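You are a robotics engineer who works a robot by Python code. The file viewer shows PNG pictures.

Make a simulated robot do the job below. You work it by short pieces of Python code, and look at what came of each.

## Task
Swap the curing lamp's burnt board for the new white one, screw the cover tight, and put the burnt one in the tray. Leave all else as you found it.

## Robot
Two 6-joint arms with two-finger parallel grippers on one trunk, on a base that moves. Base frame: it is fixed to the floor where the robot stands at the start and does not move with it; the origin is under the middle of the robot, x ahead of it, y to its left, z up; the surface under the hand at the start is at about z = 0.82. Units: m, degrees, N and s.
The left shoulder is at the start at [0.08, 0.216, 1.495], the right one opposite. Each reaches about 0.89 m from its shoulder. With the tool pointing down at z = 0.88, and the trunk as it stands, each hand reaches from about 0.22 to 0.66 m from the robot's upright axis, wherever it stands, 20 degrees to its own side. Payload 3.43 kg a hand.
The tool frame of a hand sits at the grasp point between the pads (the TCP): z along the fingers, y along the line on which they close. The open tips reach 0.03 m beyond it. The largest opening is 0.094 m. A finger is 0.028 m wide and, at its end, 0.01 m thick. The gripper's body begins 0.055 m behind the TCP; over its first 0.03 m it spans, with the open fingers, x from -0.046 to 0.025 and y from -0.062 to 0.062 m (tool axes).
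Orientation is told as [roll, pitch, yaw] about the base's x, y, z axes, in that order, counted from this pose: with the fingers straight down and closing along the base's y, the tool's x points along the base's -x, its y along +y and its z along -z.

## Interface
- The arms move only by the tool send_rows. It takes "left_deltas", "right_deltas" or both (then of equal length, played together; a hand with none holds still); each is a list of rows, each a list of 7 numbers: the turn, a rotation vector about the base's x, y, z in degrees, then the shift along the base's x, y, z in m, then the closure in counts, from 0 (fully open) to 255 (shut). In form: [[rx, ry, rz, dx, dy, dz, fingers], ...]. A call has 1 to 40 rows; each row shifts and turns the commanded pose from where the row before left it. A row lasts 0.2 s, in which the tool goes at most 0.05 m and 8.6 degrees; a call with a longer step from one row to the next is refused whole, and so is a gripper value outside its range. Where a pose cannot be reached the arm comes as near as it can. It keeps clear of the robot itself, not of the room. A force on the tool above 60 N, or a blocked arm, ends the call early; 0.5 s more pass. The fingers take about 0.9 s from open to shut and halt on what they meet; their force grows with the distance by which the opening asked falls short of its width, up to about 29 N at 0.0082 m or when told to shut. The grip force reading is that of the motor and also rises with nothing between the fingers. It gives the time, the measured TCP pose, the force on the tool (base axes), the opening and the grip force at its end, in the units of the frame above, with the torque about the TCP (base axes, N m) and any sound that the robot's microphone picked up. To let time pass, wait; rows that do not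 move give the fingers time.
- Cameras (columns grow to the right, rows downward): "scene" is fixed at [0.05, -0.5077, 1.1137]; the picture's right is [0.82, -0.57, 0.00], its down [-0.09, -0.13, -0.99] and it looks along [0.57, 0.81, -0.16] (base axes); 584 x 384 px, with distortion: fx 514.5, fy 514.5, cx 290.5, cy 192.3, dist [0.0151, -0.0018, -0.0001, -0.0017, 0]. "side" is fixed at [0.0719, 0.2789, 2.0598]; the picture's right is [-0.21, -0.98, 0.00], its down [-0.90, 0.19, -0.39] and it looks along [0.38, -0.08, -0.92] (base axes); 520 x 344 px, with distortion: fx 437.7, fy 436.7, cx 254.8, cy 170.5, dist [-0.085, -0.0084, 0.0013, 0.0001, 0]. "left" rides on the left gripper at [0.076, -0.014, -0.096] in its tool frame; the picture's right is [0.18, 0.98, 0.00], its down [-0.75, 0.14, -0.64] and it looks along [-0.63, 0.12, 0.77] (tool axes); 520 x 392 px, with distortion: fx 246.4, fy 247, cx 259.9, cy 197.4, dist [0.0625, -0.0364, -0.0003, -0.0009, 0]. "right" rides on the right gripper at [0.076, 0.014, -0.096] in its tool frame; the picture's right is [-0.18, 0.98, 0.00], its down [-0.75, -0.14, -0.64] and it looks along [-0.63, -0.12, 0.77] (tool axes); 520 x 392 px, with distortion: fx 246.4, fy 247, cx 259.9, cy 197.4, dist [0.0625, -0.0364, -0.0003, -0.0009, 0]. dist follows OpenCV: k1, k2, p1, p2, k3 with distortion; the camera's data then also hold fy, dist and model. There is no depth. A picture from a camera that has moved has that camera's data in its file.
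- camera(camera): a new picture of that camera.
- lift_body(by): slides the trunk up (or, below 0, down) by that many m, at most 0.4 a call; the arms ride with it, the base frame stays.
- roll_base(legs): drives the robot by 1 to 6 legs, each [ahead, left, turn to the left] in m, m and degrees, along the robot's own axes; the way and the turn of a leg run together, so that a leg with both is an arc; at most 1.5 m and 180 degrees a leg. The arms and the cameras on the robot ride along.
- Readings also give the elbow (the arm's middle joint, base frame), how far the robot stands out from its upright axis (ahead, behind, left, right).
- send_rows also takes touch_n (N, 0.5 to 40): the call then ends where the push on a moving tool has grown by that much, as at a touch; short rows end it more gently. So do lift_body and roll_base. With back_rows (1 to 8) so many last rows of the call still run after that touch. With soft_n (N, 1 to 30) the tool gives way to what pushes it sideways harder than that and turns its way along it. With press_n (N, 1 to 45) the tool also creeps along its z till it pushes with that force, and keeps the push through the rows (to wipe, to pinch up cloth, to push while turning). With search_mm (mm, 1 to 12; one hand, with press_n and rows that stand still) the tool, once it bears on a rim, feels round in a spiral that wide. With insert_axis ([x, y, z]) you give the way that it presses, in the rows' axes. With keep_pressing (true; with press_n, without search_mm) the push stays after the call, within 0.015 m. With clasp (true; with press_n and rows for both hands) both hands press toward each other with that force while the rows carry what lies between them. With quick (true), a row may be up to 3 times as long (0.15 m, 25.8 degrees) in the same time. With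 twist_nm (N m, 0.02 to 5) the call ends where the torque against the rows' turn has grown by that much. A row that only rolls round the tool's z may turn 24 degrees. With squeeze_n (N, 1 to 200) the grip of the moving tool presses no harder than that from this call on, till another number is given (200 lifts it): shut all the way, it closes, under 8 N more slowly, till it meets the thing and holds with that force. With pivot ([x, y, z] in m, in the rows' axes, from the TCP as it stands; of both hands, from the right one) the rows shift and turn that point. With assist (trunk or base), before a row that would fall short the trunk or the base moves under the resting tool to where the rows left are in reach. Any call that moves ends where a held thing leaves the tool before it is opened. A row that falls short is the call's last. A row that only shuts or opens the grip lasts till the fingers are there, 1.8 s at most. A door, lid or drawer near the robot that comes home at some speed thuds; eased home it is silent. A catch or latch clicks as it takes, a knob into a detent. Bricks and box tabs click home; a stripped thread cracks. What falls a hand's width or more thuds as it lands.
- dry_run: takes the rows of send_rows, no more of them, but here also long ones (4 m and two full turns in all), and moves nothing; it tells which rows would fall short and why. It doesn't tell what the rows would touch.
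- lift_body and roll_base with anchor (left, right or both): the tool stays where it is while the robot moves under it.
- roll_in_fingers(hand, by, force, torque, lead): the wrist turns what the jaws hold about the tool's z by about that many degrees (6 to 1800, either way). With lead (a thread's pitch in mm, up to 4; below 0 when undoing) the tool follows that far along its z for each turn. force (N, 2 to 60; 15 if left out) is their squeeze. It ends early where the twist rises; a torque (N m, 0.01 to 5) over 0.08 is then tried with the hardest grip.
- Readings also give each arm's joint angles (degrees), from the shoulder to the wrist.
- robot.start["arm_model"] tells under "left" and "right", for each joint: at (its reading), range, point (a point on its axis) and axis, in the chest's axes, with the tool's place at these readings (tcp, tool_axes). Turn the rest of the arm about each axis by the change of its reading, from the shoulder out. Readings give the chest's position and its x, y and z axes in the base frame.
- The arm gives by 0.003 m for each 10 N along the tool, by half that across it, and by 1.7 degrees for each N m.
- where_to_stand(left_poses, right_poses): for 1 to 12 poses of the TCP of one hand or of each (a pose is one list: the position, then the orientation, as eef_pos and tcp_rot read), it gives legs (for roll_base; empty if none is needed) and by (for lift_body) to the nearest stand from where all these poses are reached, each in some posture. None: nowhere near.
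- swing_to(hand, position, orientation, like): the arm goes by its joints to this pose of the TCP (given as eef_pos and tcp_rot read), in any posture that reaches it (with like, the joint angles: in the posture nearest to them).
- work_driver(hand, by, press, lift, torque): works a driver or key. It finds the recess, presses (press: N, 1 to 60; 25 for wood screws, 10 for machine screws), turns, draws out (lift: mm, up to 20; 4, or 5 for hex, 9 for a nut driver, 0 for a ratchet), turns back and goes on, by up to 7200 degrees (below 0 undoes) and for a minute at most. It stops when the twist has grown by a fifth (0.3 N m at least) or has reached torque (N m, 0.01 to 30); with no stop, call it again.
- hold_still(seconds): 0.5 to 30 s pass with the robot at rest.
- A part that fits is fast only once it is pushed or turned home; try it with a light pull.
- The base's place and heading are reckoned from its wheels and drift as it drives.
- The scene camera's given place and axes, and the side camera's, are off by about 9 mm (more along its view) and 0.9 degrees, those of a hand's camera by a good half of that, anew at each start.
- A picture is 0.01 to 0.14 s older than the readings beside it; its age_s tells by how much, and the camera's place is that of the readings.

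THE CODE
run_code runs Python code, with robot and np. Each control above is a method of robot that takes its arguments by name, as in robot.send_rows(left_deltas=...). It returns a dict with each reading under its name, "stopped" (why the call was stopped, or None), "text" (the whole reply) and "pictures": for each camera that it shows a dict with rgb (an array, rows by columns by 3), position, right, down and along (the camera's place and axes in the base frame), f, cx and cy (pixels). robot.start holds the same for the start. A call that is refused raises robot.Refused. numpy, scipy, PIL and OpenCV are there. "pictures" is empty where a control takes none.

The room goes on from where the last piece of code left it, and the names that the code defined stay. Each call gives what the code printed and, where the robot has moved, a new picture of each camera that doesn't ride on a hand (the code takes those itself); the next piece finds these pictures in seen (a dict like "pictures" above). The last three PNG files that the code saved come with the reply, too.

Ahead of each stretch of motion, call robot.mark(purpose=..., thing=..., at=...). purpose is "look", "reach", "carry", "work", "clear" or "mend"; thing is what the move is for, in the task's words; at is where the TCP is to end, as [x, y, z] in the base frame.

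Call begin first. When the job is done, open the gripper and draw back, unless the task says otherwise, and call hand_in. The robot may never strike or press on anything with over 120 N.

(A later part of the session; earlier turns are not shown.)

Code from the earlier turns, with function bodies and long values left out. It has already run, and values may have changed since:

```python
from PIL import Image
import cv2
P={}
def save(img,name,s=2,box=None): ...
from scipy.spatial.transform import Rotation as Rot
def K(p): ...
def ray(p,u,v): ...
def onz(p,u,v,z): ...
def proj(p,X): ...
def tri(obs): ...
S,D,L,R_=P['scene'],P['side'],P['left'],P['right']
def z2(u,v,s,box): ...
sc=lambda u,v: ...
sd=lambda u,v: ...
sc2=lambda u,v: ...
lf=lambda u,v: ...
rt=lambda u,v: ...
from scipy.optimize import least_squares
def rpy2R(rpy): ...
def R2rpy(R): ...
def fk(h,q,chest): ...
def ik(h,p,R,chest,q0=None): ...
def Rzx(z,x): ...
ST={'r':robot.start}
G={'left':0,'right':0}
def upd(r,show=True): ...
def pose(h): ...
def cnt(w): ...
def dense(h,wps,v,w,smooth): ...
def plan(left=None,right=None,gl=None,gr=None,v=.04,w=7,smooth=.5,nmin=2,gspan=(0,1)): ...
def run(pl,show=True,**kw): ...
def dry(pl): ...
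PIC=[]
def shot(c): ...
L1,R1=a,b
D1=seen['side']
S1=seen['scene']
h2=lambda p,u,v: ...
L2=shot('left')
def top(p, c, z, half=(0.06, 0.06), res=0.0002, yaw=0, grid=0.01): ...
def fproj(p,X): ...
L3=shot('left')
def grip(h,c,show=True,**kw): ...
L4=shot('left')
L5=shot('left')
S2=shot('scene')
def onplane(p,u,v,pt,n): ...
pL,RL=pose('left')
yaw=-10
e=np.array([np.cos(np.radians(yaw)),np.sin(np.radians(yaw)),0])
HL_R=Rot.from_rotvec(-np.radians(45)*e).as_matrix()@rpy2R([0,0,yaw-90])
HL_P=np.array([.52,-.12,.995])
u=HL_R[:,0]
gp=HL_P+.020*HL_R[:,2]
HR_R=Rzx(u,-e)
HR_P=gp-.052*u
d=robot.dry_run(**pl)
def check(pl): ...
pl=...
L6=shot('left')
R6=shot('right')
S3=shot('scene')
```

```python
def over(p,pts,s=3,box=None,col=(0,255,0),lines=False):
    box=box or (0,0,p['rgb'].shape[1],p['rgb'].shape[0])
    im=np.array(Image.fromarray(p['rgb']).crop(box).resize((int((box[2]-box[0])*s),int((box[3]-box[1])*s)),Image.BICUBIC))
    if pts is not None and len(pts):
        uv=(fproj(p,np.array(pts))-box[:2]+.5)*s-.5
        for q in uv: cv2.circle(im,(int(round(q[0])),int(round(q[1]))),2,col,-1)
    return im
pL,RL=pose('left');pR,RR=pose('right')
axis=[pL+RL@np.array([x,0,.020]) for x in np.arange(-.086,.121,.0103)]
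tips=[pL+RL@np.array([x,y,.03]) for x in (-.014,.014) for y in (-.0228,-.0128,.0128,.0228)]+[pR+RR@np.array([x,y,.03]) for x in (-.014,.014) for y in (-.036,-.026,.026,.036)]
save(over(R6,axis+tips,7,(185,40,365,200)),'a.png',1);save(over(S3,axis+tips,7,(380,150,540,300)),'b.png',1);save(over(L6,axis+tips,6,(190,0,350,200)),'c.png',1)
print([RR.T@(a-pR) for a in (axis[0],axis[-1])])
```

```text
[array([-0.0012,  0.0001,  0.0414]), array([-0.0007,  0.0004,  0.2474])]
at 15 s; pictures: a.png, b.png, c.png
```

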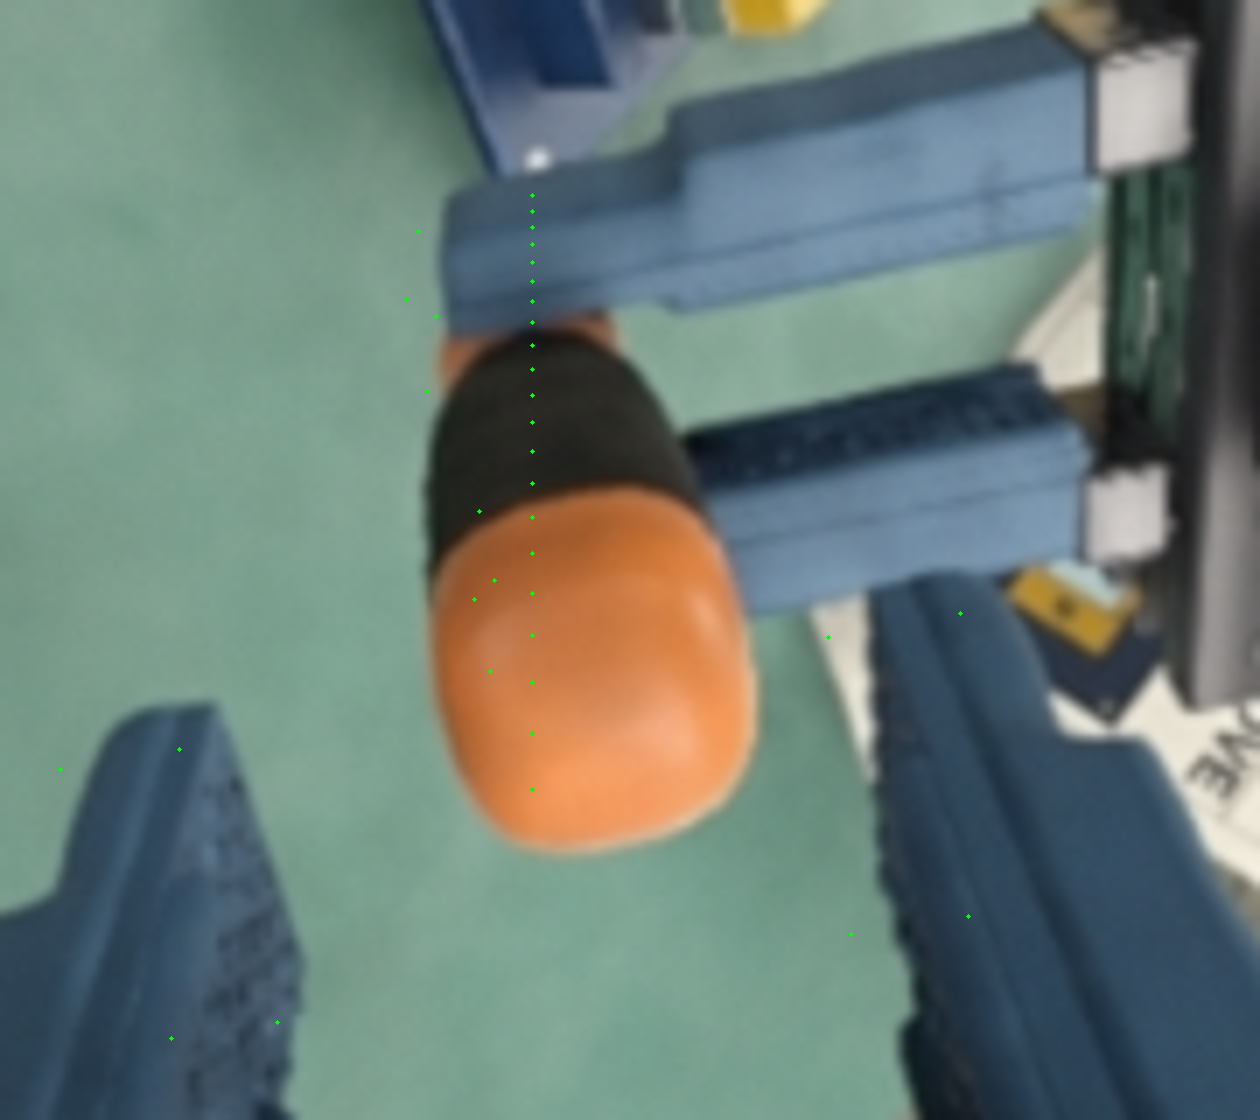

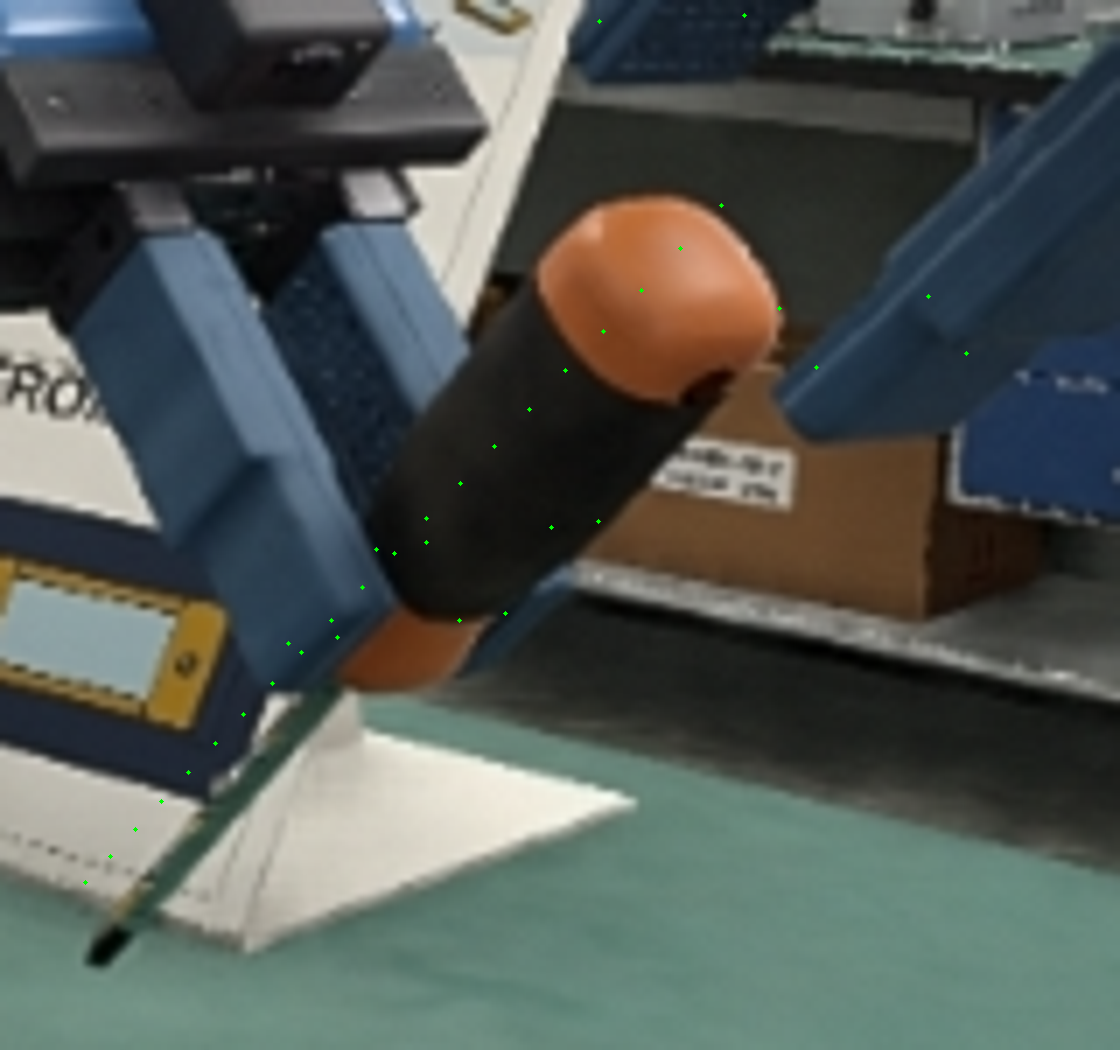

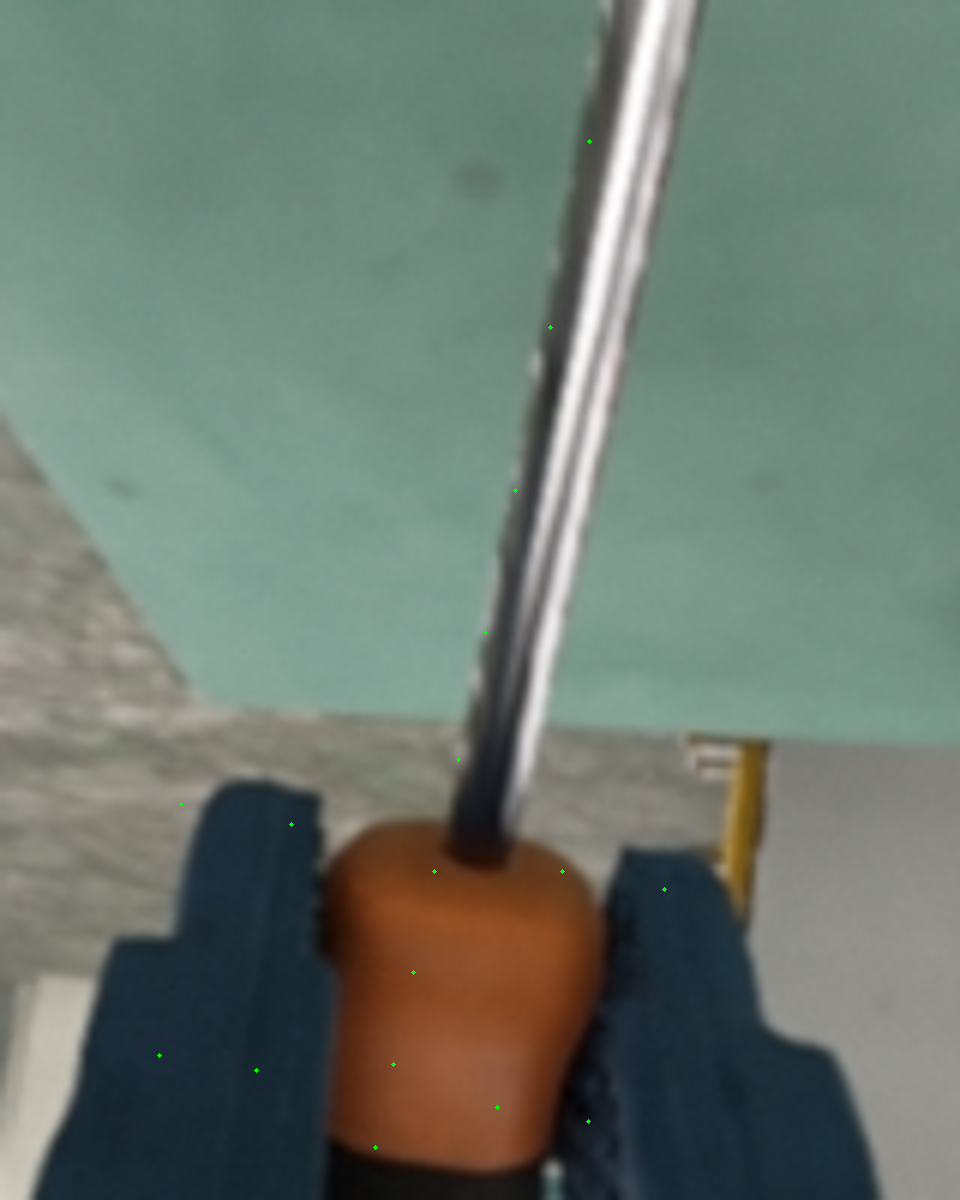

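```python
for c,p in P.items():
    p['cam']=c;p['poses']={h:(np.array(robot.start[h+'_eef_pos']),rpy2R(robot.start[h+'_tcp_rot'])) for h in ('left','right')}
D1['cam']='side';S1['cam']='scene';D1['poses']=S1['poses']=L1['poses']
def blob(p,u,v,rad=4,sign=-1,it=4):
    g=p['rgb'].astype(float).mean(2)*sign;H,W=g.shape
    for _ in range(it):
        R=int(rad*1.5)+2;x0,x1,y0,y1=max(0,int(u)-R),min(W,int(u)+R+2),max(0,int(v)-R),min(H,int(v)+R+2)
        yy,xx=np.mgrid[y0:y1,x0:x1];d=np.hypot(xx-u,yy-v);a=g[y0:y1,x0:x1]
        bg=np.median(a[(d>rad)&(d<rad*1.5+1)]);pk=a[d<rad].max();w=np.clip(a-bg-.3*(pk-bg),0,None)*(d<rad)
        u,v=(w*xx).sum()/w.sum(),(w*yy).sum()/w.sum()
    return p,u,v
def montage(items,name,hw=10,s=7,cols=9):
    tiles=[]
    for lab,p,u,v in items:
        n=2*hw*s;M=np.array([[1/s,0,u-hw],[0,1/s,v-hw]])
        t=cv2.warpAffine(np.ascontiguousarray(p['rgb']),M,(n,n),flags=cv2.INTER_CUBIC|cv2.WARP_INVERSE_MAP).astype(np.uint8)
        cv2.drawMarker(t,(n//2,n//2),(255,0,255),cv2.MARKER_CROSS,7,1);cv2.putText(t,str(lab),(2,12),0,.42,(255,255,0),1);t[:,-1]=0;t[-1]=0;tiles.append(t)
    while len(tiles)%cols: tiles.append(tiles[0]*0)
    save(np.vstack([np.hstack(tiles[i:i+cols]) for i in range(0,len(tiles),cols)]),name,1)
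h15=lambda p,u,v:(p,*z2(u,v,1.5,(0,0)))
OB=[]
def add(n,o,sig=.5): OB.append([n,*o,sig])
for o,rad in [(h2(L1,632,79),5),(h2(L2,703,150),8),(h2(R_,275,115),5),(h15(L4,591,160),12),(h15(L5,494,71),6),(h2(L6,540,60),6),(h2(R6,190,232),6)]: add('spotA',blob(*o,rad))
for o,rad in [(h2(L1,459,200),4),(h2(L2,425,316),5),(h15(L5,329,175),5),(h2(L6,421,163),4)]: add('spotB',blob(*o,rad))
for o,rad in [(h2(R_,431,134),4),(h2(R6,344,190),4)]: add('spotC',blob(*o,rad))
for o in [sc(492,811),sd(592,395),rt(684,150),h2(R6,524,125)]: add('bFR',blob(*o,3,1) if o[0] is not D else o)
for o in [sc(332,873),sd(632,491),h2(R6,476,6)]: add('bNR',blob(*o,3,1))
for o in [sc(36,738),sd(426,560)]: add('bNL',blob(*o,2.5,1))
add('bFL',blob(*lf(100,168),6,1));add('bFL',blob(*sd(388,460),2.5,1))
for o in [lf(543,301),sc2(665,122)]: add('h1',blob(*o,3) if o[0] is L else o)
for o in [lf(537,358),sc2(755,104)]: add('h2',blob(*o,3) if o[0] is L else o)
for o in [sc(358,632),sd(583,420),rt(783,72),h2(R6,599,40)]: add('sR',o)
for o in [sc(172,572),sd(451,463)]: add('sL',o)
add('mFL',lf(589,383));add('mFL',blob(D1,164,174,2,1));add('mNL',sc2(86,236));add('mNL',sd(108,748));add('mNR',sc2(397,394));add('mNR',sd(353,667))
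for o in [h2(L1,422,333),h2(L2,381,471),(D,467,185),h2(L6,447,235)]: add('tcorner',o,1.5)
for i,uv in enumerate([(193,538),(376,555),(762,595),(906,610)]): add('gb%d'%i,h2(L1,*uv))
for i,uv in enumerate([(226,551),(352,535),(686,497),(843,481)]): add('gb%d'%i,h2(R1,*uv))
add('f-',(L6,*z2(320,793,6,(190,0))));add('f+',(L6,*z2(622,848,6,(190,0))));add('f-',h2(L1,355,241));add('f+',h2(L1,706,302))
add('f-',(R6,*z2(217,702,7,(185,40))));add('f+',h2(R6,618,249));add('f-',rt(363,292));add('f+',rt(695,234))
add('f-',h15(L3,323,190));add('f+',h15(L3,481,218))
montage([('%d %s'%(i,o[0]),*o[1:4]) for i,o in enumerate(OB)],'m.png')
```

```text
at 15 s; pictures: m.png
```

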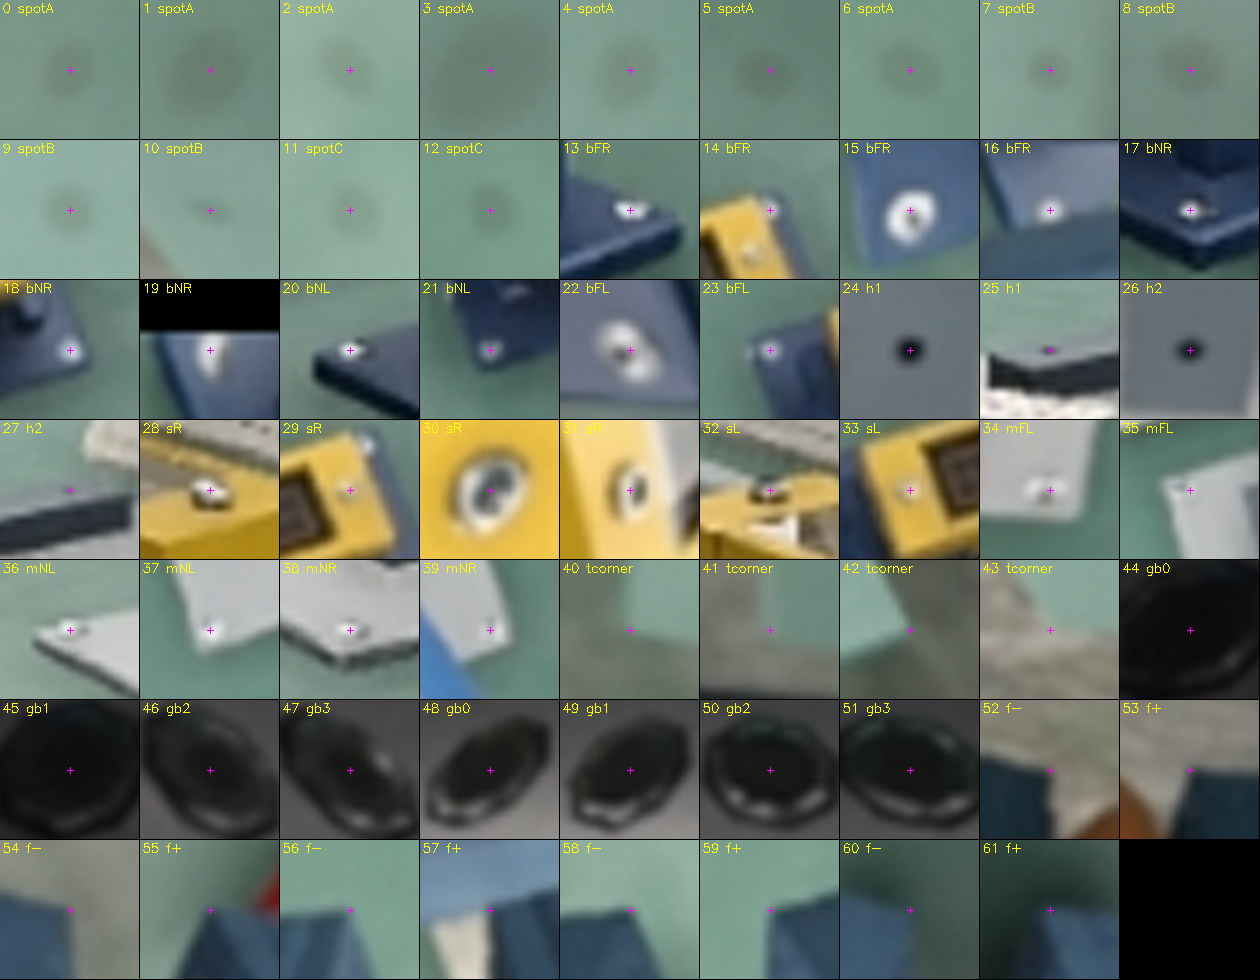

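```python
for p,w in ((L6,.0255),(L1,.0941),(R6,.0519),(R_,.0939),(L3,.0548)): p['w']={p['cam']:w}
def shot(c,n=3):
    ps=[robot.camera(camera=c)['pictures'][c] for _ in range(n)];p=ps[-1];p['cam']=c
    p['rgb']=np.round(np.mean([q['rgb'] for q in ps],0)).astype(np.uint8)
    p['poses']={h:pose(h) for h in ('left','right')};p['w']={h:ST['r'][h+'_width'] for h in ('left','right')};PIC.append(p);return p
OB[15][3]+=1;OB[16][4]=1.5;OB[19][4]=1.5;OB[35][2]-=1.5;OB[35][4]=1.5;OB[40][2]-=1;OB[41][2]-=1;OB[41][3]+=1.5;OB[3][4]=1;OB[17][2]+=.7;OB[28][3]+=.3;OB[57][4]=1.5
for i,uv in enumerate([(752,51),(746,110),(735,226),(731,264)]): add('Lgm%d'%i,h2(R6,*uv),.7)
add('Lgm0',(S2,*z2(968,107,6,(390,150))));add('Lgm1',(S2,*z2(1023,103,6,(390,150))))
add('L:tip',(S2,*z2(100,580,6,(390,150))),1);add('L:tip',(S3,*z2(92,964,7,(380,150))),.7)
add('L:neck',(L6,*z2(478,850,6,(190,0))),.7)
CAMS=['scene','side','left','right'];CAL={c:np.zeros(6) for c in CAMS};PT={}
def corr(p,c=None,e=None):
    c=CAL[p['cam']] if c is None else c
    if e is not None: c=c+e
    A=np.stack([p['right'],p['down'],p['along']],1);A2=A@Rot.from_rotvec(c[:3]).as_matrix()
    q=dict(p);q['position']=np.array(p['position'])+A@c[3:];q['right'],q['down'],q['along']=A2.T;return q
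GP=np.array([.025,.05,.025,-.065,.015,.03,0,-.025]);EXTRA=[];PE={}
def wpt(n,p,g,pts):
    if n[:2]=='gb' or n[1:3]=='gm':
        y=[-g[1],-g[2],g[2],g[1]][int(n[-1])];h=p['cam'] if n[0]=='g' else {'L':'left','R':'right'}[n[0]];v=np.array([g[0] if n[0]=='g' else g[7],y,g[3]])
    elif n in('f-','f+'): h=p['cam'];v=np.array([g[4],(1 if n=='f+' else -1)*(p['w'][h]/2+g[6]),g[5]])
    elif n[1]==':': h={'L':'left','R':'right'}[n[0]];v=pts[n]
    else: return pts[n]
    t,R=p['poses'][h];return t+R@v
def BA(verbose=True):
    global GP
    names=sorted({o[0] for o in OB if not(o[0][:2]=='gb' or o[0][1:3]=='gm' or o[0] in('f-','f+'))})
    for n in names:
        if n not in PT:
            ob=[(corr(o[1]),o[2],o[3]) for o in OB if o[0]==n]
            PT[n]=np.array([0,0,.05]) if n[1]==':' else (tri(ob)[0] if len(ob)>1 else onz(*ob[0],.85))
    pics=[];[pics.append(o[1]) for o in OB if o[1]['cam'] in('left','right') and not any(o[1] is q for q in pics)]
    pid={id(p):i for i,p in enumerate(pics)};allp={id(o[1]):o[1] for o in OB}
    x0=np.r_[np.concatenate([CAL[c] for c in CAMS]),GP,np.concatenate([PT[n] for n in names]),np.concatenate([PE.get(id(p),np.zeros(6)) for p in pics])]
    def un(x): return {c:x[6*i:6*i+6] for i,c in enumerate(CAMS)},x[24:32],{n:x[32+3*i:35+3*i] for i,n in enumerate(names)},x[32+3*len(names):].reshape(-1,6)
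    def f(x):
        cal,g,pts,pe=un(x);res=[]
        c0={k:corr(p,cal[p['cam']]) for k,p in allp.items()};c1={k:(corr(p,cal[p['cam']],pe[pid[k]]) if k in pid else c0[k]) for k,p in allp.items()}
        for n,p,u,v,s in OB:
            own=n[:2]=='gb' or n in('f-','f+') or (n[1]==':' and n[0]==p['cam'][0].upper())
            res+=list((fproj((c0 if own else c1)[id(p)],wpt(n,p,g,pts))[0]-[u,v])/s)
        for c in CAMS:
            k=1 if c in('scene','side') else .55;res+=list(cal[c]/(k*np.array([.011,.011,.011,.006,.006,.009])))
        res+=list((g-[.025,.05,.025,-.065,.014,.03,0,-.025])/[.002,.02,.02,.02,.001,.0005,.001,.002]);res.append((g[0]+g[7])/.0005)
        res+=list((pe/np.array([.0015]*3+[.0004]*3)).ravel())
        for e in EXTRA: res+=list(np.ravel(e(pts)))
        return np.array(res)
    s=least_squares(f,x0,loss='soft_l1',f_scale=2,x_scale=.001,max_nfev=25);cal,GP,pts,pe=un(s.x);CAL.update(cal);PT.update(pts)
    for p,e in zip(pics,pe): PE[id(p)]=e
    sd_=np.sqrt(np.diag(np.linalg.pinv(s.jac.T@s.jac)));_,_,sp,_=un(sd_)
    rr=s.fun[:2*len(OB)].reshape(-1,2);print('rms',np.sqrt((rr**2).mean()).round(2),'big',[(i,OB[i][0],rr[i].round(1)) for i in range(len(OB)) if np.abs(rr[i]).max()>2.5])
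    if verbose:
        for c in CAMS: print(c,np.degrees(CAL[c][:3]).round(2),(CAL[c][3:]*1000).round(1))
        print('GP',GP)
        for n in names: print(n,PT[n],(sp[n]*1000).round(1))
PT['L:tip']=np.array([.12,0,.028]);PT['L:neck']=np.array([.018,0,.022])
EXTRA.append(lambda q:[(q['spotA'][2]-q[n][2])/.0003 for n in('spotB','spotC')]+[(q['spotA'][2]-q['tcorner'][2])/.002]+[(q['bFR'][2]-q[n][2])/.0004 for n in('bFL','bNR','bNL')]+[(q['sR'][2]-q['sL'][2])/.0003,(q['h1'][2]-q['h2'][2])/.0003,(q['mFL'][2]-q['mNL'][2])/.0004,(q['mFL'][2]-q['mNR'][2])/.0004,q['L:tip'][1]/.002,q['L:neck'][1]/.0007,(np.linalg.norm(q['L:tip']-q['L:neck'])-.101)/.002,(q['L:neck'][2]-.022)/.003]+list((q['bFR']+q['bNL']-q['bFL']-q['bNR'])[:2]/.0005)+list((q['bFR']+q['bNL']-q['sL']-q['sR'])[:2]/.0005))
import time;t0=time.time();BA();print(time.time()-t0)
```

```text
rms 1.18 big [(52, 'f-', array([-6.6,  2.8])), (53, 'f+', array([-7.8,  1.7])), (56, 'f-', array([-3.9,  1.1])), (61, 'f+', array([-4.3, -2.7]))]
scene [-0.09 -0.22 -1.3 ] [ 3.4 -6.1 -2.5]
side [ 0.08  0.11 -0.08] [0.1 0.1 3.3]
left [-0.04 -0.44  0.1 ] [-1.2  1.4  3.9]
right [-0.39  0.11 -0.1 ] [-2.2  4.  -4. ]
GP [ 0.0237  0.0398  0.0218 -0.0641  0.0136  0.0297  0.001  -0.0236]
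L:neck [0.0168 0.0013 0.0199] [1.4 0.5 2.8]
L:tip [ 0.117  -0.      0.0301] [1.2 1.2 1.2]
bFL [0.5418 0.1687 0.8276] [0.9 0.9 1.5]
bFR [0.5621 0.0071 0.8276] [0.9 0.8 1.4]
bNL [0.4581 0.1594 0.8275] [1.1 1.2 1.5]
bNR [ 0.4783 -0.0023  0.8275] [1.1 1.2 1.5]
h1 [0.5686 0.3967 0.8373] [1.4 1.  2.2]
h2 [0.6082 0.4013 0.8373] [1.7 1.1 2.2]
mFL [0.6313 0.4427 0.8246] [1.8 1.3 2. ]
mNL [0.3687 0.4103 0.8246] [1.6 2.5 2.1]
mNR [0.3909 0.2286 0.8247] [1.4 1.9 2. ]
sL [0.5037 0.1329 0.8954] [1.1 1.2 1.3]
sR [0.5167 0.0334 0.8954] [0.7 0.7 1.3]
spotA [ 0.4996 -0.2384  0.8193] [0.5 0.5 0.9]
spotB [ 0.4112 -0.3459  0.8194] [0.6 0.8 0.9]
spotC [ 0.5256 -0.1483  0.8194] [0.7 0.7 0.9]
tcorner [ 0.4067 -0.4697  0.8197] [1.5 2.9 2. ]
5.03125
at 15 s; pictures: none, as the robot has not moved
```

```python
for i in (52,53): OB[i][4]=4
for i in (56,57,60,61): OB[i][4]=1.2
add('L:cap',(R6,*z2(596,672,7,(185,40))),1);add('L:cap',(S3,*z2(659,300,7,(380,150))),.7);PT['L:cap']=np.array([-.075,0,.016])
EXTRA[0]=lambda q:[(q['spotA'][2]-q[n][2])/.0003 for n in('spotB','spotC')]+[(q['spotA'][2]-q['tcorner'][2])/.002]+[(q['bFR'][2]-q[n][2])/.0004 for n in('bFL','bNR','bNL')]+[(q['sR'][2]-q['sL'][2])/.0003,(q['h1'][2]-q['h2'][2])/.0003,(q['mFL'][2]-q['mNL'][2])/.0004,(q['mFL'][2]-q['mNR'][2])/.0004]+list((q['bFR']+q['bNL']-q['bFL']-q['bNR'])[:2]/.0005)+list((q['bFR']+q['bNL']-q['sL']-q['sR'])[:2]/.0005)
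EXTRA.append(lambda q:[q['L:tip'][1]/.004,q['L:neck'][1]/.003,(np.linalg.norm(q['L:tip']-q['L:neck'])-.101)/.002]+list(np.cross(q['L:tip']-q['L:neck'],q['L:neck']-q['L:cap'])/.1/.0003))
BA()
```

```text
rms 0.55 big []
scene [-0.11 -0.31 -1.32] [ 4.6 -6.5 -2.1]
side [ 0.08  0.09 -0.14] [0.  0.  2.9]
left [ 0.   -0.29  0.11] [-1.3  1.5  3.9]
right [-0.42  0.21 -0.09] [-2.4  4.1 -3.9]
GP [ 0.0239  0.0395  0.0217 -0.0644  0.0133  0.0297  0.0009 -0.0237]
L:cap [-0.0732  0.0021  0.0161] [1.6 1.1 0.7]
L:neck [0.0155 0.0019 0.0224] [0.6 0.4 0.8]
L:tip [0.1176 0.0015 0.0296] [1.2 1.2 1.3]
bFL [0.542  0.1694 0.8276] [0.9 0.9 1.5]
bFR [0.5626 0.0076 0.8275] [0.8 0.8 1.4]
bNL [0.4583 0.1598 0.8274] [1.  1.2 1.5]
bNR [ 0.4789 -0.002   0.8275] [1.  1.2 1.5]
h1 [0.5686 0.3973 0.8371] [1.4 1.  2.2]
h2 [0.6082 0.402  0.8371] [1.6 1.1 2.2]
mFL [0.6313 0.4435 0.8245] [1.8 1.3 2.1]
mNL [0.3686 0.4107 0.8244] [1.6 2.5 2.1]
mNR [0.3911 0.229  0.8245] [1.4 1.9 2. ]
sL [0.504  0.1335 0.8955] [1.1 1.2 1.3]
sR [0.517  0.0338 0.8955] [0.7 0.7 1.3]
spotA [ 0.5002 -0.2381  0.8192] [0.5 0.5 0.9]
spotB [ 0.4119 -0.3457  0.8192] [0.6 0.8 0.9]
spotC [ 0.5261 -0.148   0.8193] [0.7 0.7 0.9]
tcorner [ 0.4076 -0.4695  0.8195] [1.5 2.9 2. ]
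at 15 s; pictures: none, as the robot has not moved
```

```python
pL,RL=pose('left');HL=(pL.copy(),RL.copy())
u=RL@(PT['L:tip']-PT['L:cap']);u/=np.linalg.norm(u)
HR_P=pL+RL@PT['L:cap']+.0205*u;HR_R=Rzx(u,-RL[:,1])
pl=plan(right=[(HR_P-.06*u,HR_R),(HR_P,HR_R)],v=.015,w=3);dry(pl)
robot.mark(purpose='reach',thing='screwdriver',at=list(HR_P))
r=run(pl);pR,RR=pose('right');pL,RL=pose('left');print([RR.T@(pL+RL@PT[n]-pR) for n in('L:cap','L:neck','L:tip')])
R7=shot('right');S7=shot('scene');save(R7['rgb'],'r.png');save(S7['rgb'],'s.png',6,(360,130,540,300))
```

```text
every row is in reach
t 17.4 stopped None
left [0.5194, -0.1206, 0.9971] [0.0, -45.1, -99.6] F [-0.1, 0.1, -0.8] T [0.04, 0.0, -0.02] w 0.0255 28.5 q [-22.5, 24.5, 0.0, 65.2, 44.3, -80.6, -81.0]
right [0.5158, -0.1703, 1.0223] [40.8, 0.3, -9.7] F [0.6, 0.0, -0.4] T [0.01, 0.0, -0.04] w 0.0519 0.1 q [11.9, 10.6, 0.0, 91.8, 41.7, -100.9, 6.6]
{"right joints allow a turn about the tool's z of": [160.0, -170.0]}
[array([ 0.0026, -0.0002, -0.0204]), array([ 0.0027, -0.0001,  0.0686]), array([ 0.0028, -0.0001,  0.1709])]
at 17 s; pictures: scene, side, r.png, s.png
```

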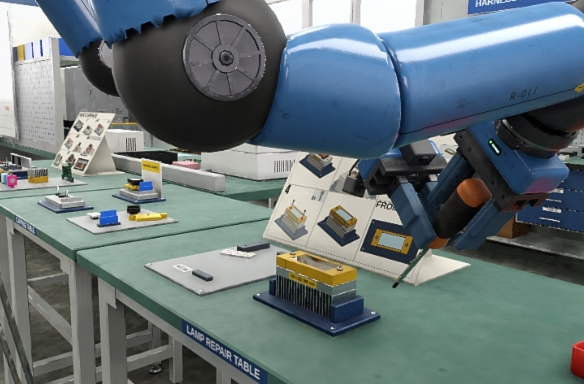

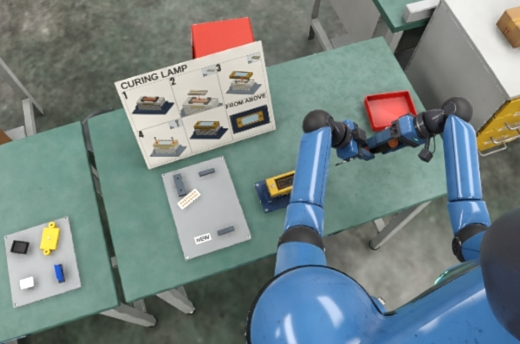

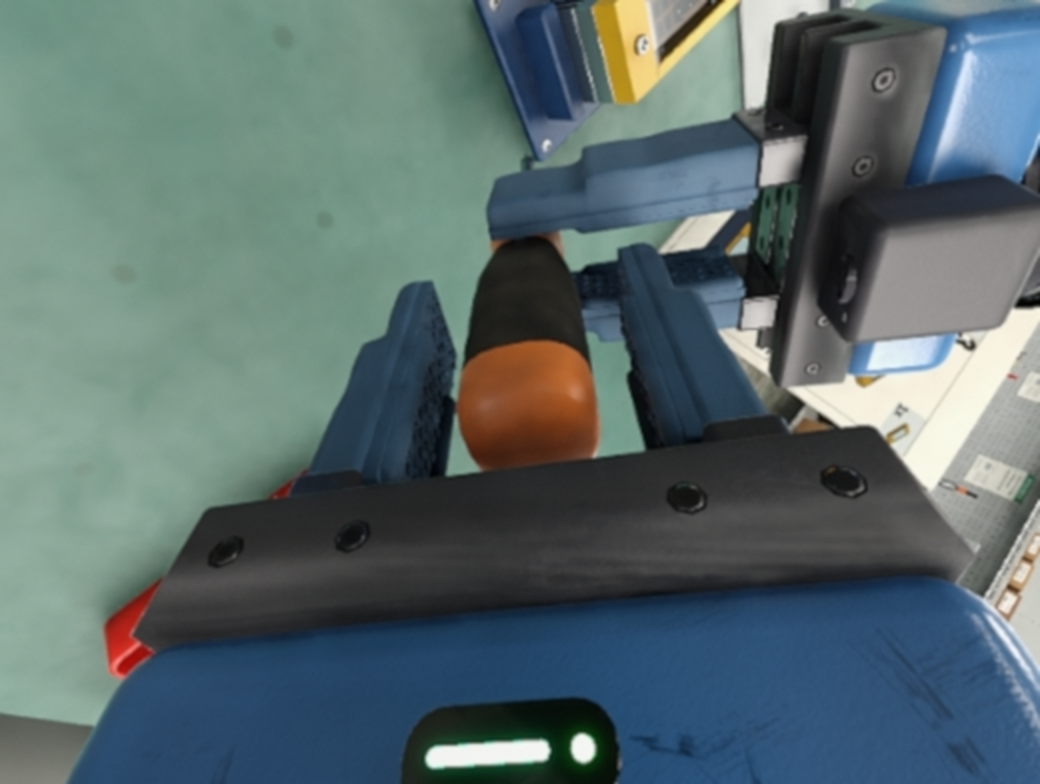

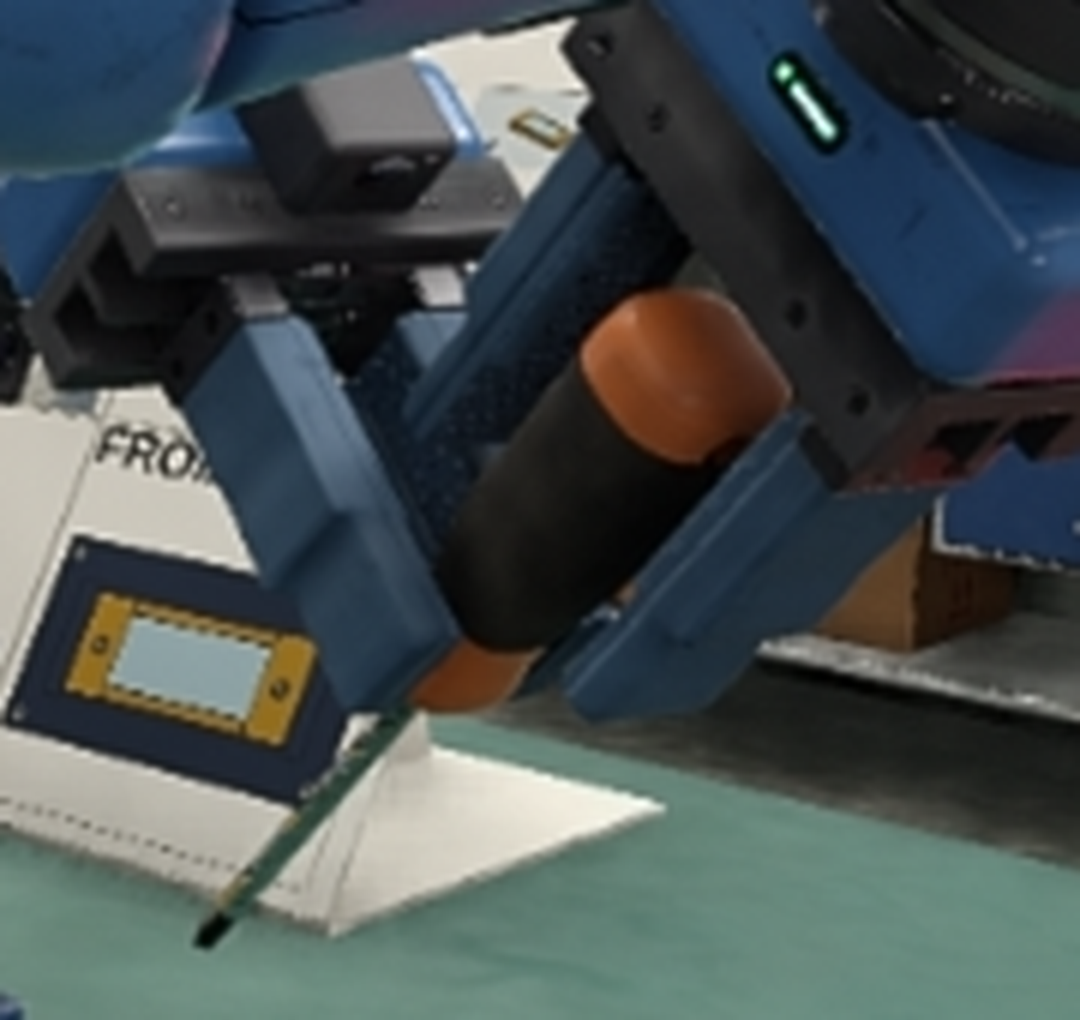

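```python
n0=len(OB)
s7=lambda u,v:(S7,*z2(u,v,6,(360,130)))
add('spotA',blob(*h2(R7,123,273),7));add('spotC',blob(*h2(R7,324,220),5));add('spotD',blob(*h2(R7,283,38),7));add('spotD',blob(*h2(R6,311,37),6))
add('bFR',h2(R7,546,146));add('sR',h2(R7,643,44));add('L:tip',h2(R7,527,158),1.)
for i,uv in enumerate([(882,80),(863,165),(825,321),(813,369)]): add('Lgm%d'%i,h2(R7,*uv),.7)
for i,uv in enumerate([(858,401),(795,313),(657,120),(600,45)]): add('Rgp%d'%i,s7(*uv))
for i,uv in [(0,(172,208)),(3,(500,198))]: add('Lgp%d'%i,s7(*uv))
def isg(n): return n[:2]=='gb' or n[1:3] in('gm','gp')
def wpt(n,p,g,pts):
    if isg(n):
        y=[-g[1],-g[2],g[2],g[1]][int(n[-1])];h=p['cam'] if n[0]=='g' else {'L':'left','R':'right'}[n[0]];v=np.array([g[7] if n[1:3]=='gm' else g[0],y,g[3]])
    elif n in('f-','f+'): h=p['cam'];v=np.array([g[4],(1 if n=='f+' else -1)*(p['w'][h]/2+g[6]),g[5]])
    elif n[1]==':': h={'L':'left','R':'right'}[n[0]];v=pts[n]
    else: return pts[n]
    t,R=p['poses'][h];return t+R@v
for n in ['Rgp0','Rgp1','Rgp2','Rgp3','Lgp0','Lgp1','Lgp2','Lgp3']: PT[n]=np.zeros(3)
montage([('%d %s'%(i,o[0]),*o[1:4]) for i,o in enumerate(OB)][n0:],'m.png');BA()
print([RR.T@(pL+RL@PT[n]-pR) for n in('L:cap','L:neck','L:tip')])
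```

```text
code17:51: RuntimeWarning: invalid value encountered in sqrt
  sd_=np.sqrt(np.diag(np.linalg.pinv(s.jac.T@s.jac)));_,_,sp,_=un(sd_)
rms 6.2 big [(61, 'f+', array([-2.6, -0.9])), (87, 'Rgp3', array([ 3.5, -2. ])), (88, 'Lgp0', array([-30.8,  47.7])), (89, 'Lgp3', array([-38.4,  46.1]))]
scene [-0.02 -0.26 -1.55] [ 2.8 -4.  -4.8]
side [ 0.05  0.06 -0.22] [0.3 0.3 2.4]
left [ 0.13 -0.24  0.11] [-1.4  1.   5.4]
right [-0.35  0.12 -0.08] [-2.2  3.5 -2.4]
GP [ 0.0237  0.0393  0.0216 -0.063   0.0137  0.0299  0.0004 -0.0235]
L:cap [-0.0722  0.0024  0.0165] [1.3 0.9 0.7]
L:neck [0.0158 0.0018 0.023 ] [0.5 0.4 0.6]
L:tip [0.118  0.0009 0.0305] [1.1 0.9 0.8]
Lgp0 [ 0.743  -0.2408 -1.3693] [nan  0. nan]
Lgp3 [ 1.8389  0.0682 -0.803 ] [nan nan  0.]
Rgp0 [ 0.6561 -0.9211 -0.0715] [ 0. nan nan]
Rgp1 [-1.48    1.2818  0.544 ] [ 0.  0. nan]
Rgp2 [-1.5358 -0.8757  0.8014] [ 0.  0. nan]
Rgp3 [0.1938 0.0069 0.8386] [ 0. nan  0.]
bFL [0.5418 0.1697 0.8259] [0.9 0.9 1.1]
bFR [0.5626 0.0076 0.8259] [0.7 0.7 1.1]
bNL [0.4578 0.1601 0.8258] [1.  1.2 1.1]
bNR [ 0.4786 -0.002   0.8258] [1.  1.2 1.1]
h1 [0.568  0.3974 0.836 ] [1.2 1.  1.7]
h2 [0.6075 0.4021 0.836 ] [1.5 1.1 1.7]
mFL [0.6312 0.4437 0.8223] [1.7 1.3 1.8]
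mNL [0.3676 0.4112 0.8223] [1.5 2.5 1.8]
mNR [0.3903 0.2293 0.8224] [1.3 1.9 1.7]
sL [0.5035 0.1338 0.8942] [1.  1.2 1. ]
sR [0.5171 0.0338 0.8942] [0.6 0.7 1. ]
spotA [ 0.4999 -0.2379  0.8186] [0.5 0.4 0.8]
spotB [ 0.4121 -0.3451  0.8186] [0.6 0.8 0.9]
spotC [ 0.526  -0.1479  0.8187] [0.6 0.6 0.9]
spotD [ 0.4522 -0.1188  0.8222] [0.8 2.7 7. ]
tcorner [ 0.4078 -0.4684  0.8187] [1.5 2.8 2. ]
[array([ 0.0024, -0.0005, -0.0193]), array([ 0.0028, -0.0007,  0.0689]), array([ 0.0034, -0.0009,  0.1713])]
at 17 s; pictures: m.png
```

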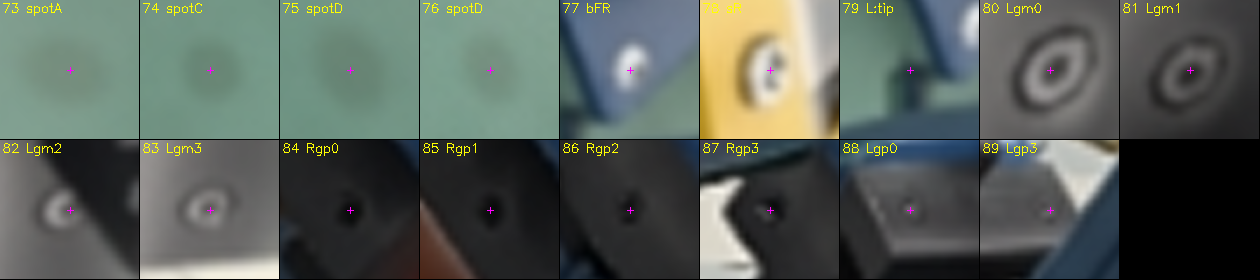

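```python
OB[88][0]='Lgm0';OB[89][0]='Lgm3';OB[87][2]-=.5;OB[87][4]=1;OB[82][2]-=.7;OB[83][2]-=.4;OB[83][3]-=.4
for n in list(PT):
    if isg(n): del PT[n]
def BA(verbose=True,only=None):
    global GP
    names=sorted({o[0] for o in OB if not(isg(o[0]) or o[0] in('f-','f+'))})
    for n in names:
        if n not in PT:
            ob=[(corr(o[1]),o[2],o[3]) for o in OB if o[0]==n]
            PT[n]=np.array([0,0,.05]) if n[1]==':' else (tri(ob)[0] if len(ob)>1 else onz(*ob[0],.85))
    pics=[];[pics.append(o[1]) for o in OB if o[1]['cam'] in('left','right') and not any(o[1] is q for q in pics)]
    pid={id(p):i for i,p in enumerate(pics)};allp={id(o[1]):o[1] for o in OB}
    x0=np.r_[np.concatenate([CAL[c] for c in CAMS]),GP,np.concatenate([PT[n] for n in names]),np.concatenate([PE.get(id(p),np.zeros(6)) for p in pics])]
    def un(x): return {c:x[6*i:6*i+6] for i,c in enumerate(CAMS)},x[24:32],{n:x[32+3*i:35+3*i] for i,n in enumerate(names)},x[32+3*len(names):].reshape(-1,6)
    grp={}
    for i,(n,p,u,v,s) in enumerate(OB):
        own=n[:2]=='gb' or n in('f-','f+') or (n[1]==':' and n[0]==p['cam'][0].upper());grp.setdefault((id(p),own),[]).append(i)
    UV=np.array([o[2:4] for o in OB],float);SG=np.array([o[4] for o in OB],float)[:,None]
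    def f(x):
        cal,g,pts,pe=un(x);pr=np.zeros_like(UV)
        for (k,own),ii in grp.items():
            p=allp[k];pr[ii]=fproj(corr(p,cal[p['cam']],None if own or k not in pid else pe[pid[k]]),np.array([wpt(OB[i][0],p,g,pts) for i in ii]))
        res=list(((pr-UV)/SG).ravel())
        for c in CAMS:
            k=1 if c in('scene','side') else .55;res+=list(cal[c]/(k*np.array([.011,.011,.011,.006,.006,.009])))
        res+=list((g-[.025,.05,.025,-.065,.014,.03,0,-.025])/[.002,.02,.02,.02,.001,.0005,.001,.002]);res.append((g[0]+g[7])/.0005)
        res+=list((pe/np.array([.0015]*3+[.0004]*3)).ravel())
        for e in EXTRA: res+=list(np.ravel(e(pts)))
        return np.array(res)
    s=least_squares(f,x0,loss='soft_l1',f_scale=2,x_scale=.001,max_nfev=15);cal,GP,pts,pe=un(s.x);CAL.update(cal);PT.update(pts)
    for p,e in zip(pics,pe): PE[id(p)]=e
    sd_=np.sqrt(np.abs(np.diag(np.linalg.pinv(s.jac.T@s.jac))));_,_,sp,_=un(sd_)
    rr=s.fun[:2*len(OB)].reshape(-1,2);print('rms',np.sqrt((rr**2).mean()).round(2),'big',[(i,OB[i][0],rr[i].round(1)) for i in range(len(OB)) if np.abs(rr[i]).max()>2.5])
    if verbose:
        for c in CAMS: print(c,np.degrees(CAL[c][:3]).round(2),(CAL[c][3:]*1000).round(1))
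        print('GP',GP)
    for n in (only or (names if verbose else [])): print(n,PT[n],(sp[n]*1000).round(1))
EXTRA.append(lambda q:[(q['spotA'][2]-q['spotD'][2])/.0003])
BA(only=['L:cap','L:neck','L:tip','sR','sL','spotA'])
off=RR.T@(pL+RL@(.75*PT['L:cap']+.25*PT['L:neck'])-pR);print(off)
d=RR@np.array([off[0],off[1],0])
robot.mark(purpose='reach',thing='screwdriver',at=list(pR+d))
r=run({'right_deltas':[[0,0,0,*d,G['right']],[0,0,0,0,0,0,150],[0,0,0,0,0,0,255]]})
pR,RR=pose('right');pL,RL=pose('left');print([RR.T@(pL+RL@PT[n]-pR) for n in('L:cap','L:neck','L:tip')])
R8=shot('right');save(R8['rgb'],'r.png')
```

```text
rms 0.6 big []
scene [ 0.04 -0.39 -1.33] [ 5.8 -6.  -2.1]
side [ 0.1   0.09 -0.14] [-0.1 -0.2  1.7]
left [-0.09 -0.32  0.08] [-1.2  1.2  3.3]
right [-0.53  0.27 -0.01] [-2.5  3.7 -4.5]
GP [ 0.0244  0.0396  0.0217 -0.0647  0.0135  0.0298  0.0011 -0.0241]
L:cap [-0.0743  0.0019  0.0158] [1.3 0.9 0.6]
L:neck [0.016  0.0017 0.0218] [0.5 0.4 0.5]
L:tip [0.1172 0.0014 0.0285] [1.1 0.9 0.8]
sR [0.517  0.0336 0.897 ] [0.5 0.7 0.9]
sL [0.5041 0.1337 0.897 ] [1.  1.2 0.9]
spotA [ 0.5001 -0.2379  0.8194] [0.5 0.4 0.8]
[0.0029 0.0001 0.0011]
t 18.8 stopped None
left [0.5193, -0.1203, 0.9975] [0.0, -45.2, -99.7] F [-1.2, 0.9, 0.4] T [-0.03, 0.06, -0.11] w 0.0255 29.5 q [-22.5, 24.6, 0.0, 65.1, 44.5, -80.8, -81.2]
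right [0.5123, -0.1696, 1.0224] [40.7, 0.2, -9.6] F [1.8, -1.3, 0.0] T [-0.09, -0.07, 0.03] w 0.0301 29.4 q [11.9, 10.1, 0.0, 92.5, 41.6, -101.0, 6.7]
{'left_mean force': [-0.22, 0.5, 0.18], 'right_mean force': [0.36, -0.59, 0.05], "right joints allow a turn about the tool's z of": [160.0, -170.0]}
[array([-0.0004,  0.0004, -0.0217]), array([-0.0006,  0.0009,  0.0689]), array([-0.0007,  0.0014,  0.1703])]
at 19 s; pictures: scene, side, r.png
```

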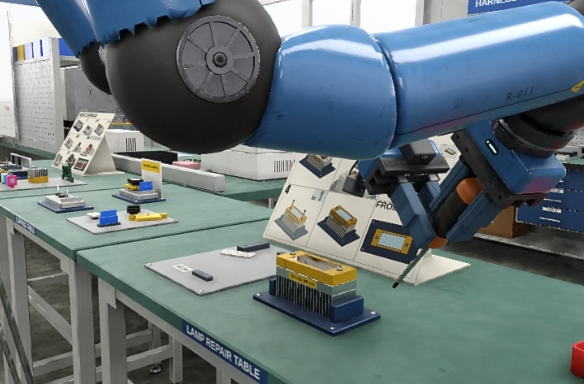

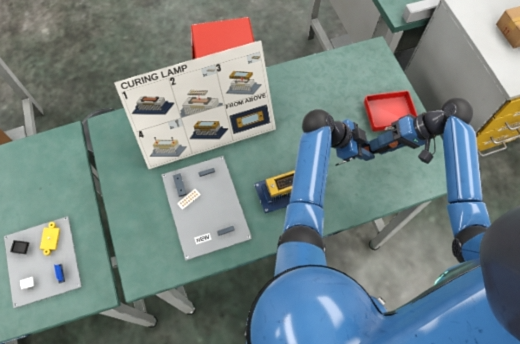

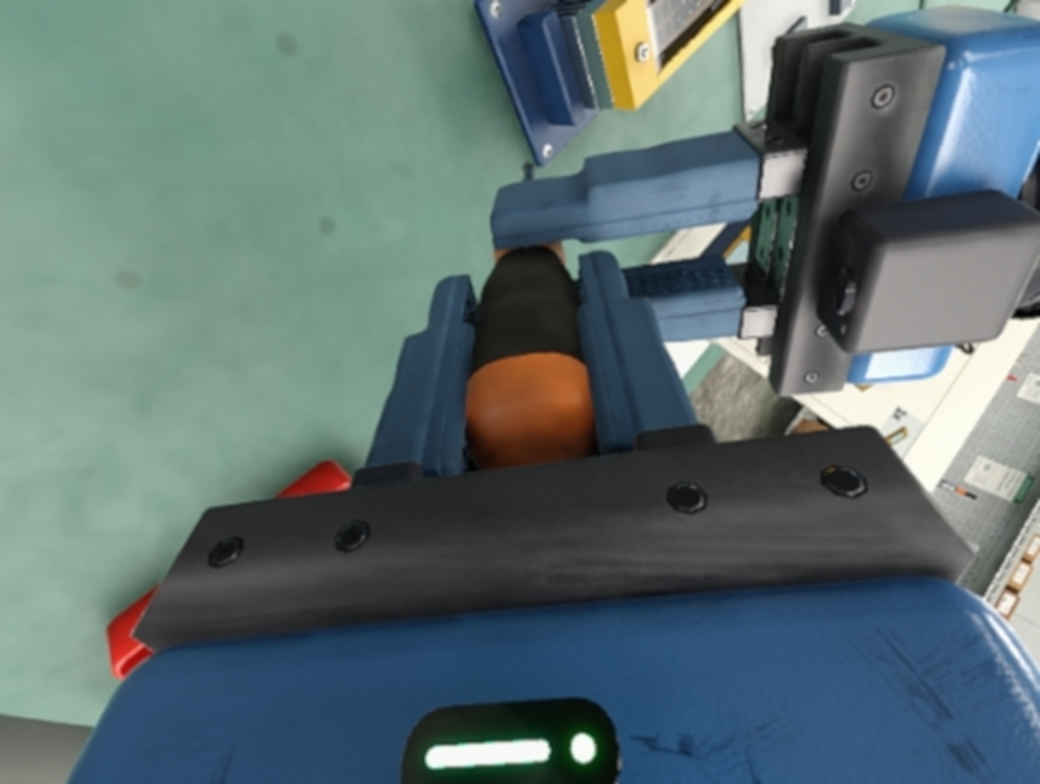

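```python
HL=pose('left');HR=pose('right');HCH=np.array(ST['r']['chest position'])
LPARK=(np.array([.485,.28,.985]),[0,-30,-83])
robot.mark(purpose='clear',thing='screwdriver',at=list(LPARK[0]))
grip('left',cnt(.055),False)
pL,RL=pose('left')
run(plan(left=[(pL-.05*RL[:,2],None),(np.array([.51,.02,1.03]),[0,-40,-93])],gl=0),False)
R9=shot('right');S9=shot('scene');L9=shot('left')
tgt=PT['sR']+[0,0,.171+.012]
pl=plan(left=[LPARK],right=[([.525,-.07,1.066],[15,0,-10]),(tgt,[0,0,-10])],v=.035);check(pl);d=robot.dry_run(**pl);print(d['text'])
if 'would fall short' not in d['text']:
    robot.mark(purpose='carry',thing='screwdriver to the right screw',at=list(tgt))
    r=run(pl);R10=shot('right');S10=shot('scene');L10=shot('left');save(np.vstack([np.hstack([L9['rgb'],R9['rgb']]),np.hstack([L10['rgb'],R10['rgb']])]),'l.png',1.5)
```

```text
left [(-97.1, 0.0), (-98.3, 0.0), (-100.1, 0.0), (-101.7, 0.0), (-103.1, 0.0), (-104.2, 0.0), (-105.2, 0.0), (-105.8, 0.0), (-106.1, 0.0), (-106.1, 0.0)] [  23.1   11.2    0.    88.1   30.  -106.1  -99.3]
right [(-101.1, 0.0), (-101.7, 0.0), (-103.2, 0.0), (-105.3, 0.0), (-107.9, 0.0), (-109.9, 0.0), (-111.4, 0.0), (-112.7, 0.0), (-113.6, 0.0), (-114.0, 0.0)] [ -29.8   27.1    0.    86.8    0.  -114.    39.8]
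every row is in reach
t 23.7 stopped None
left [0.4864, 0.2795, 0.9856] [0.0, -30.1, -82.9] F [-0.1, 0.8, 0.3] T [0.02, 0.01, 0.01] w 0.0939 0.1 q [22.9, 11.2, 0.0, 88.5, 30.2, -106.3, -98.8]
right [0.5169, 0.0321, 1.0812] [0.2, -0.1, -10.0] F [-0.2, 0.3, -1.3] T [0.02, -0.01, -0.02] w 0.0301 29.0 q [-29.5, 27.0, 0.0, 87.3, 0.1, -114.1, 39.5]
{"left joints allow a turn about the tool's z of": [70.0, -270.0], "right joints allow a turn about the tool's z of": [130.0, -210.0]}
at 24 s; pictures: scene, side, l.png
```

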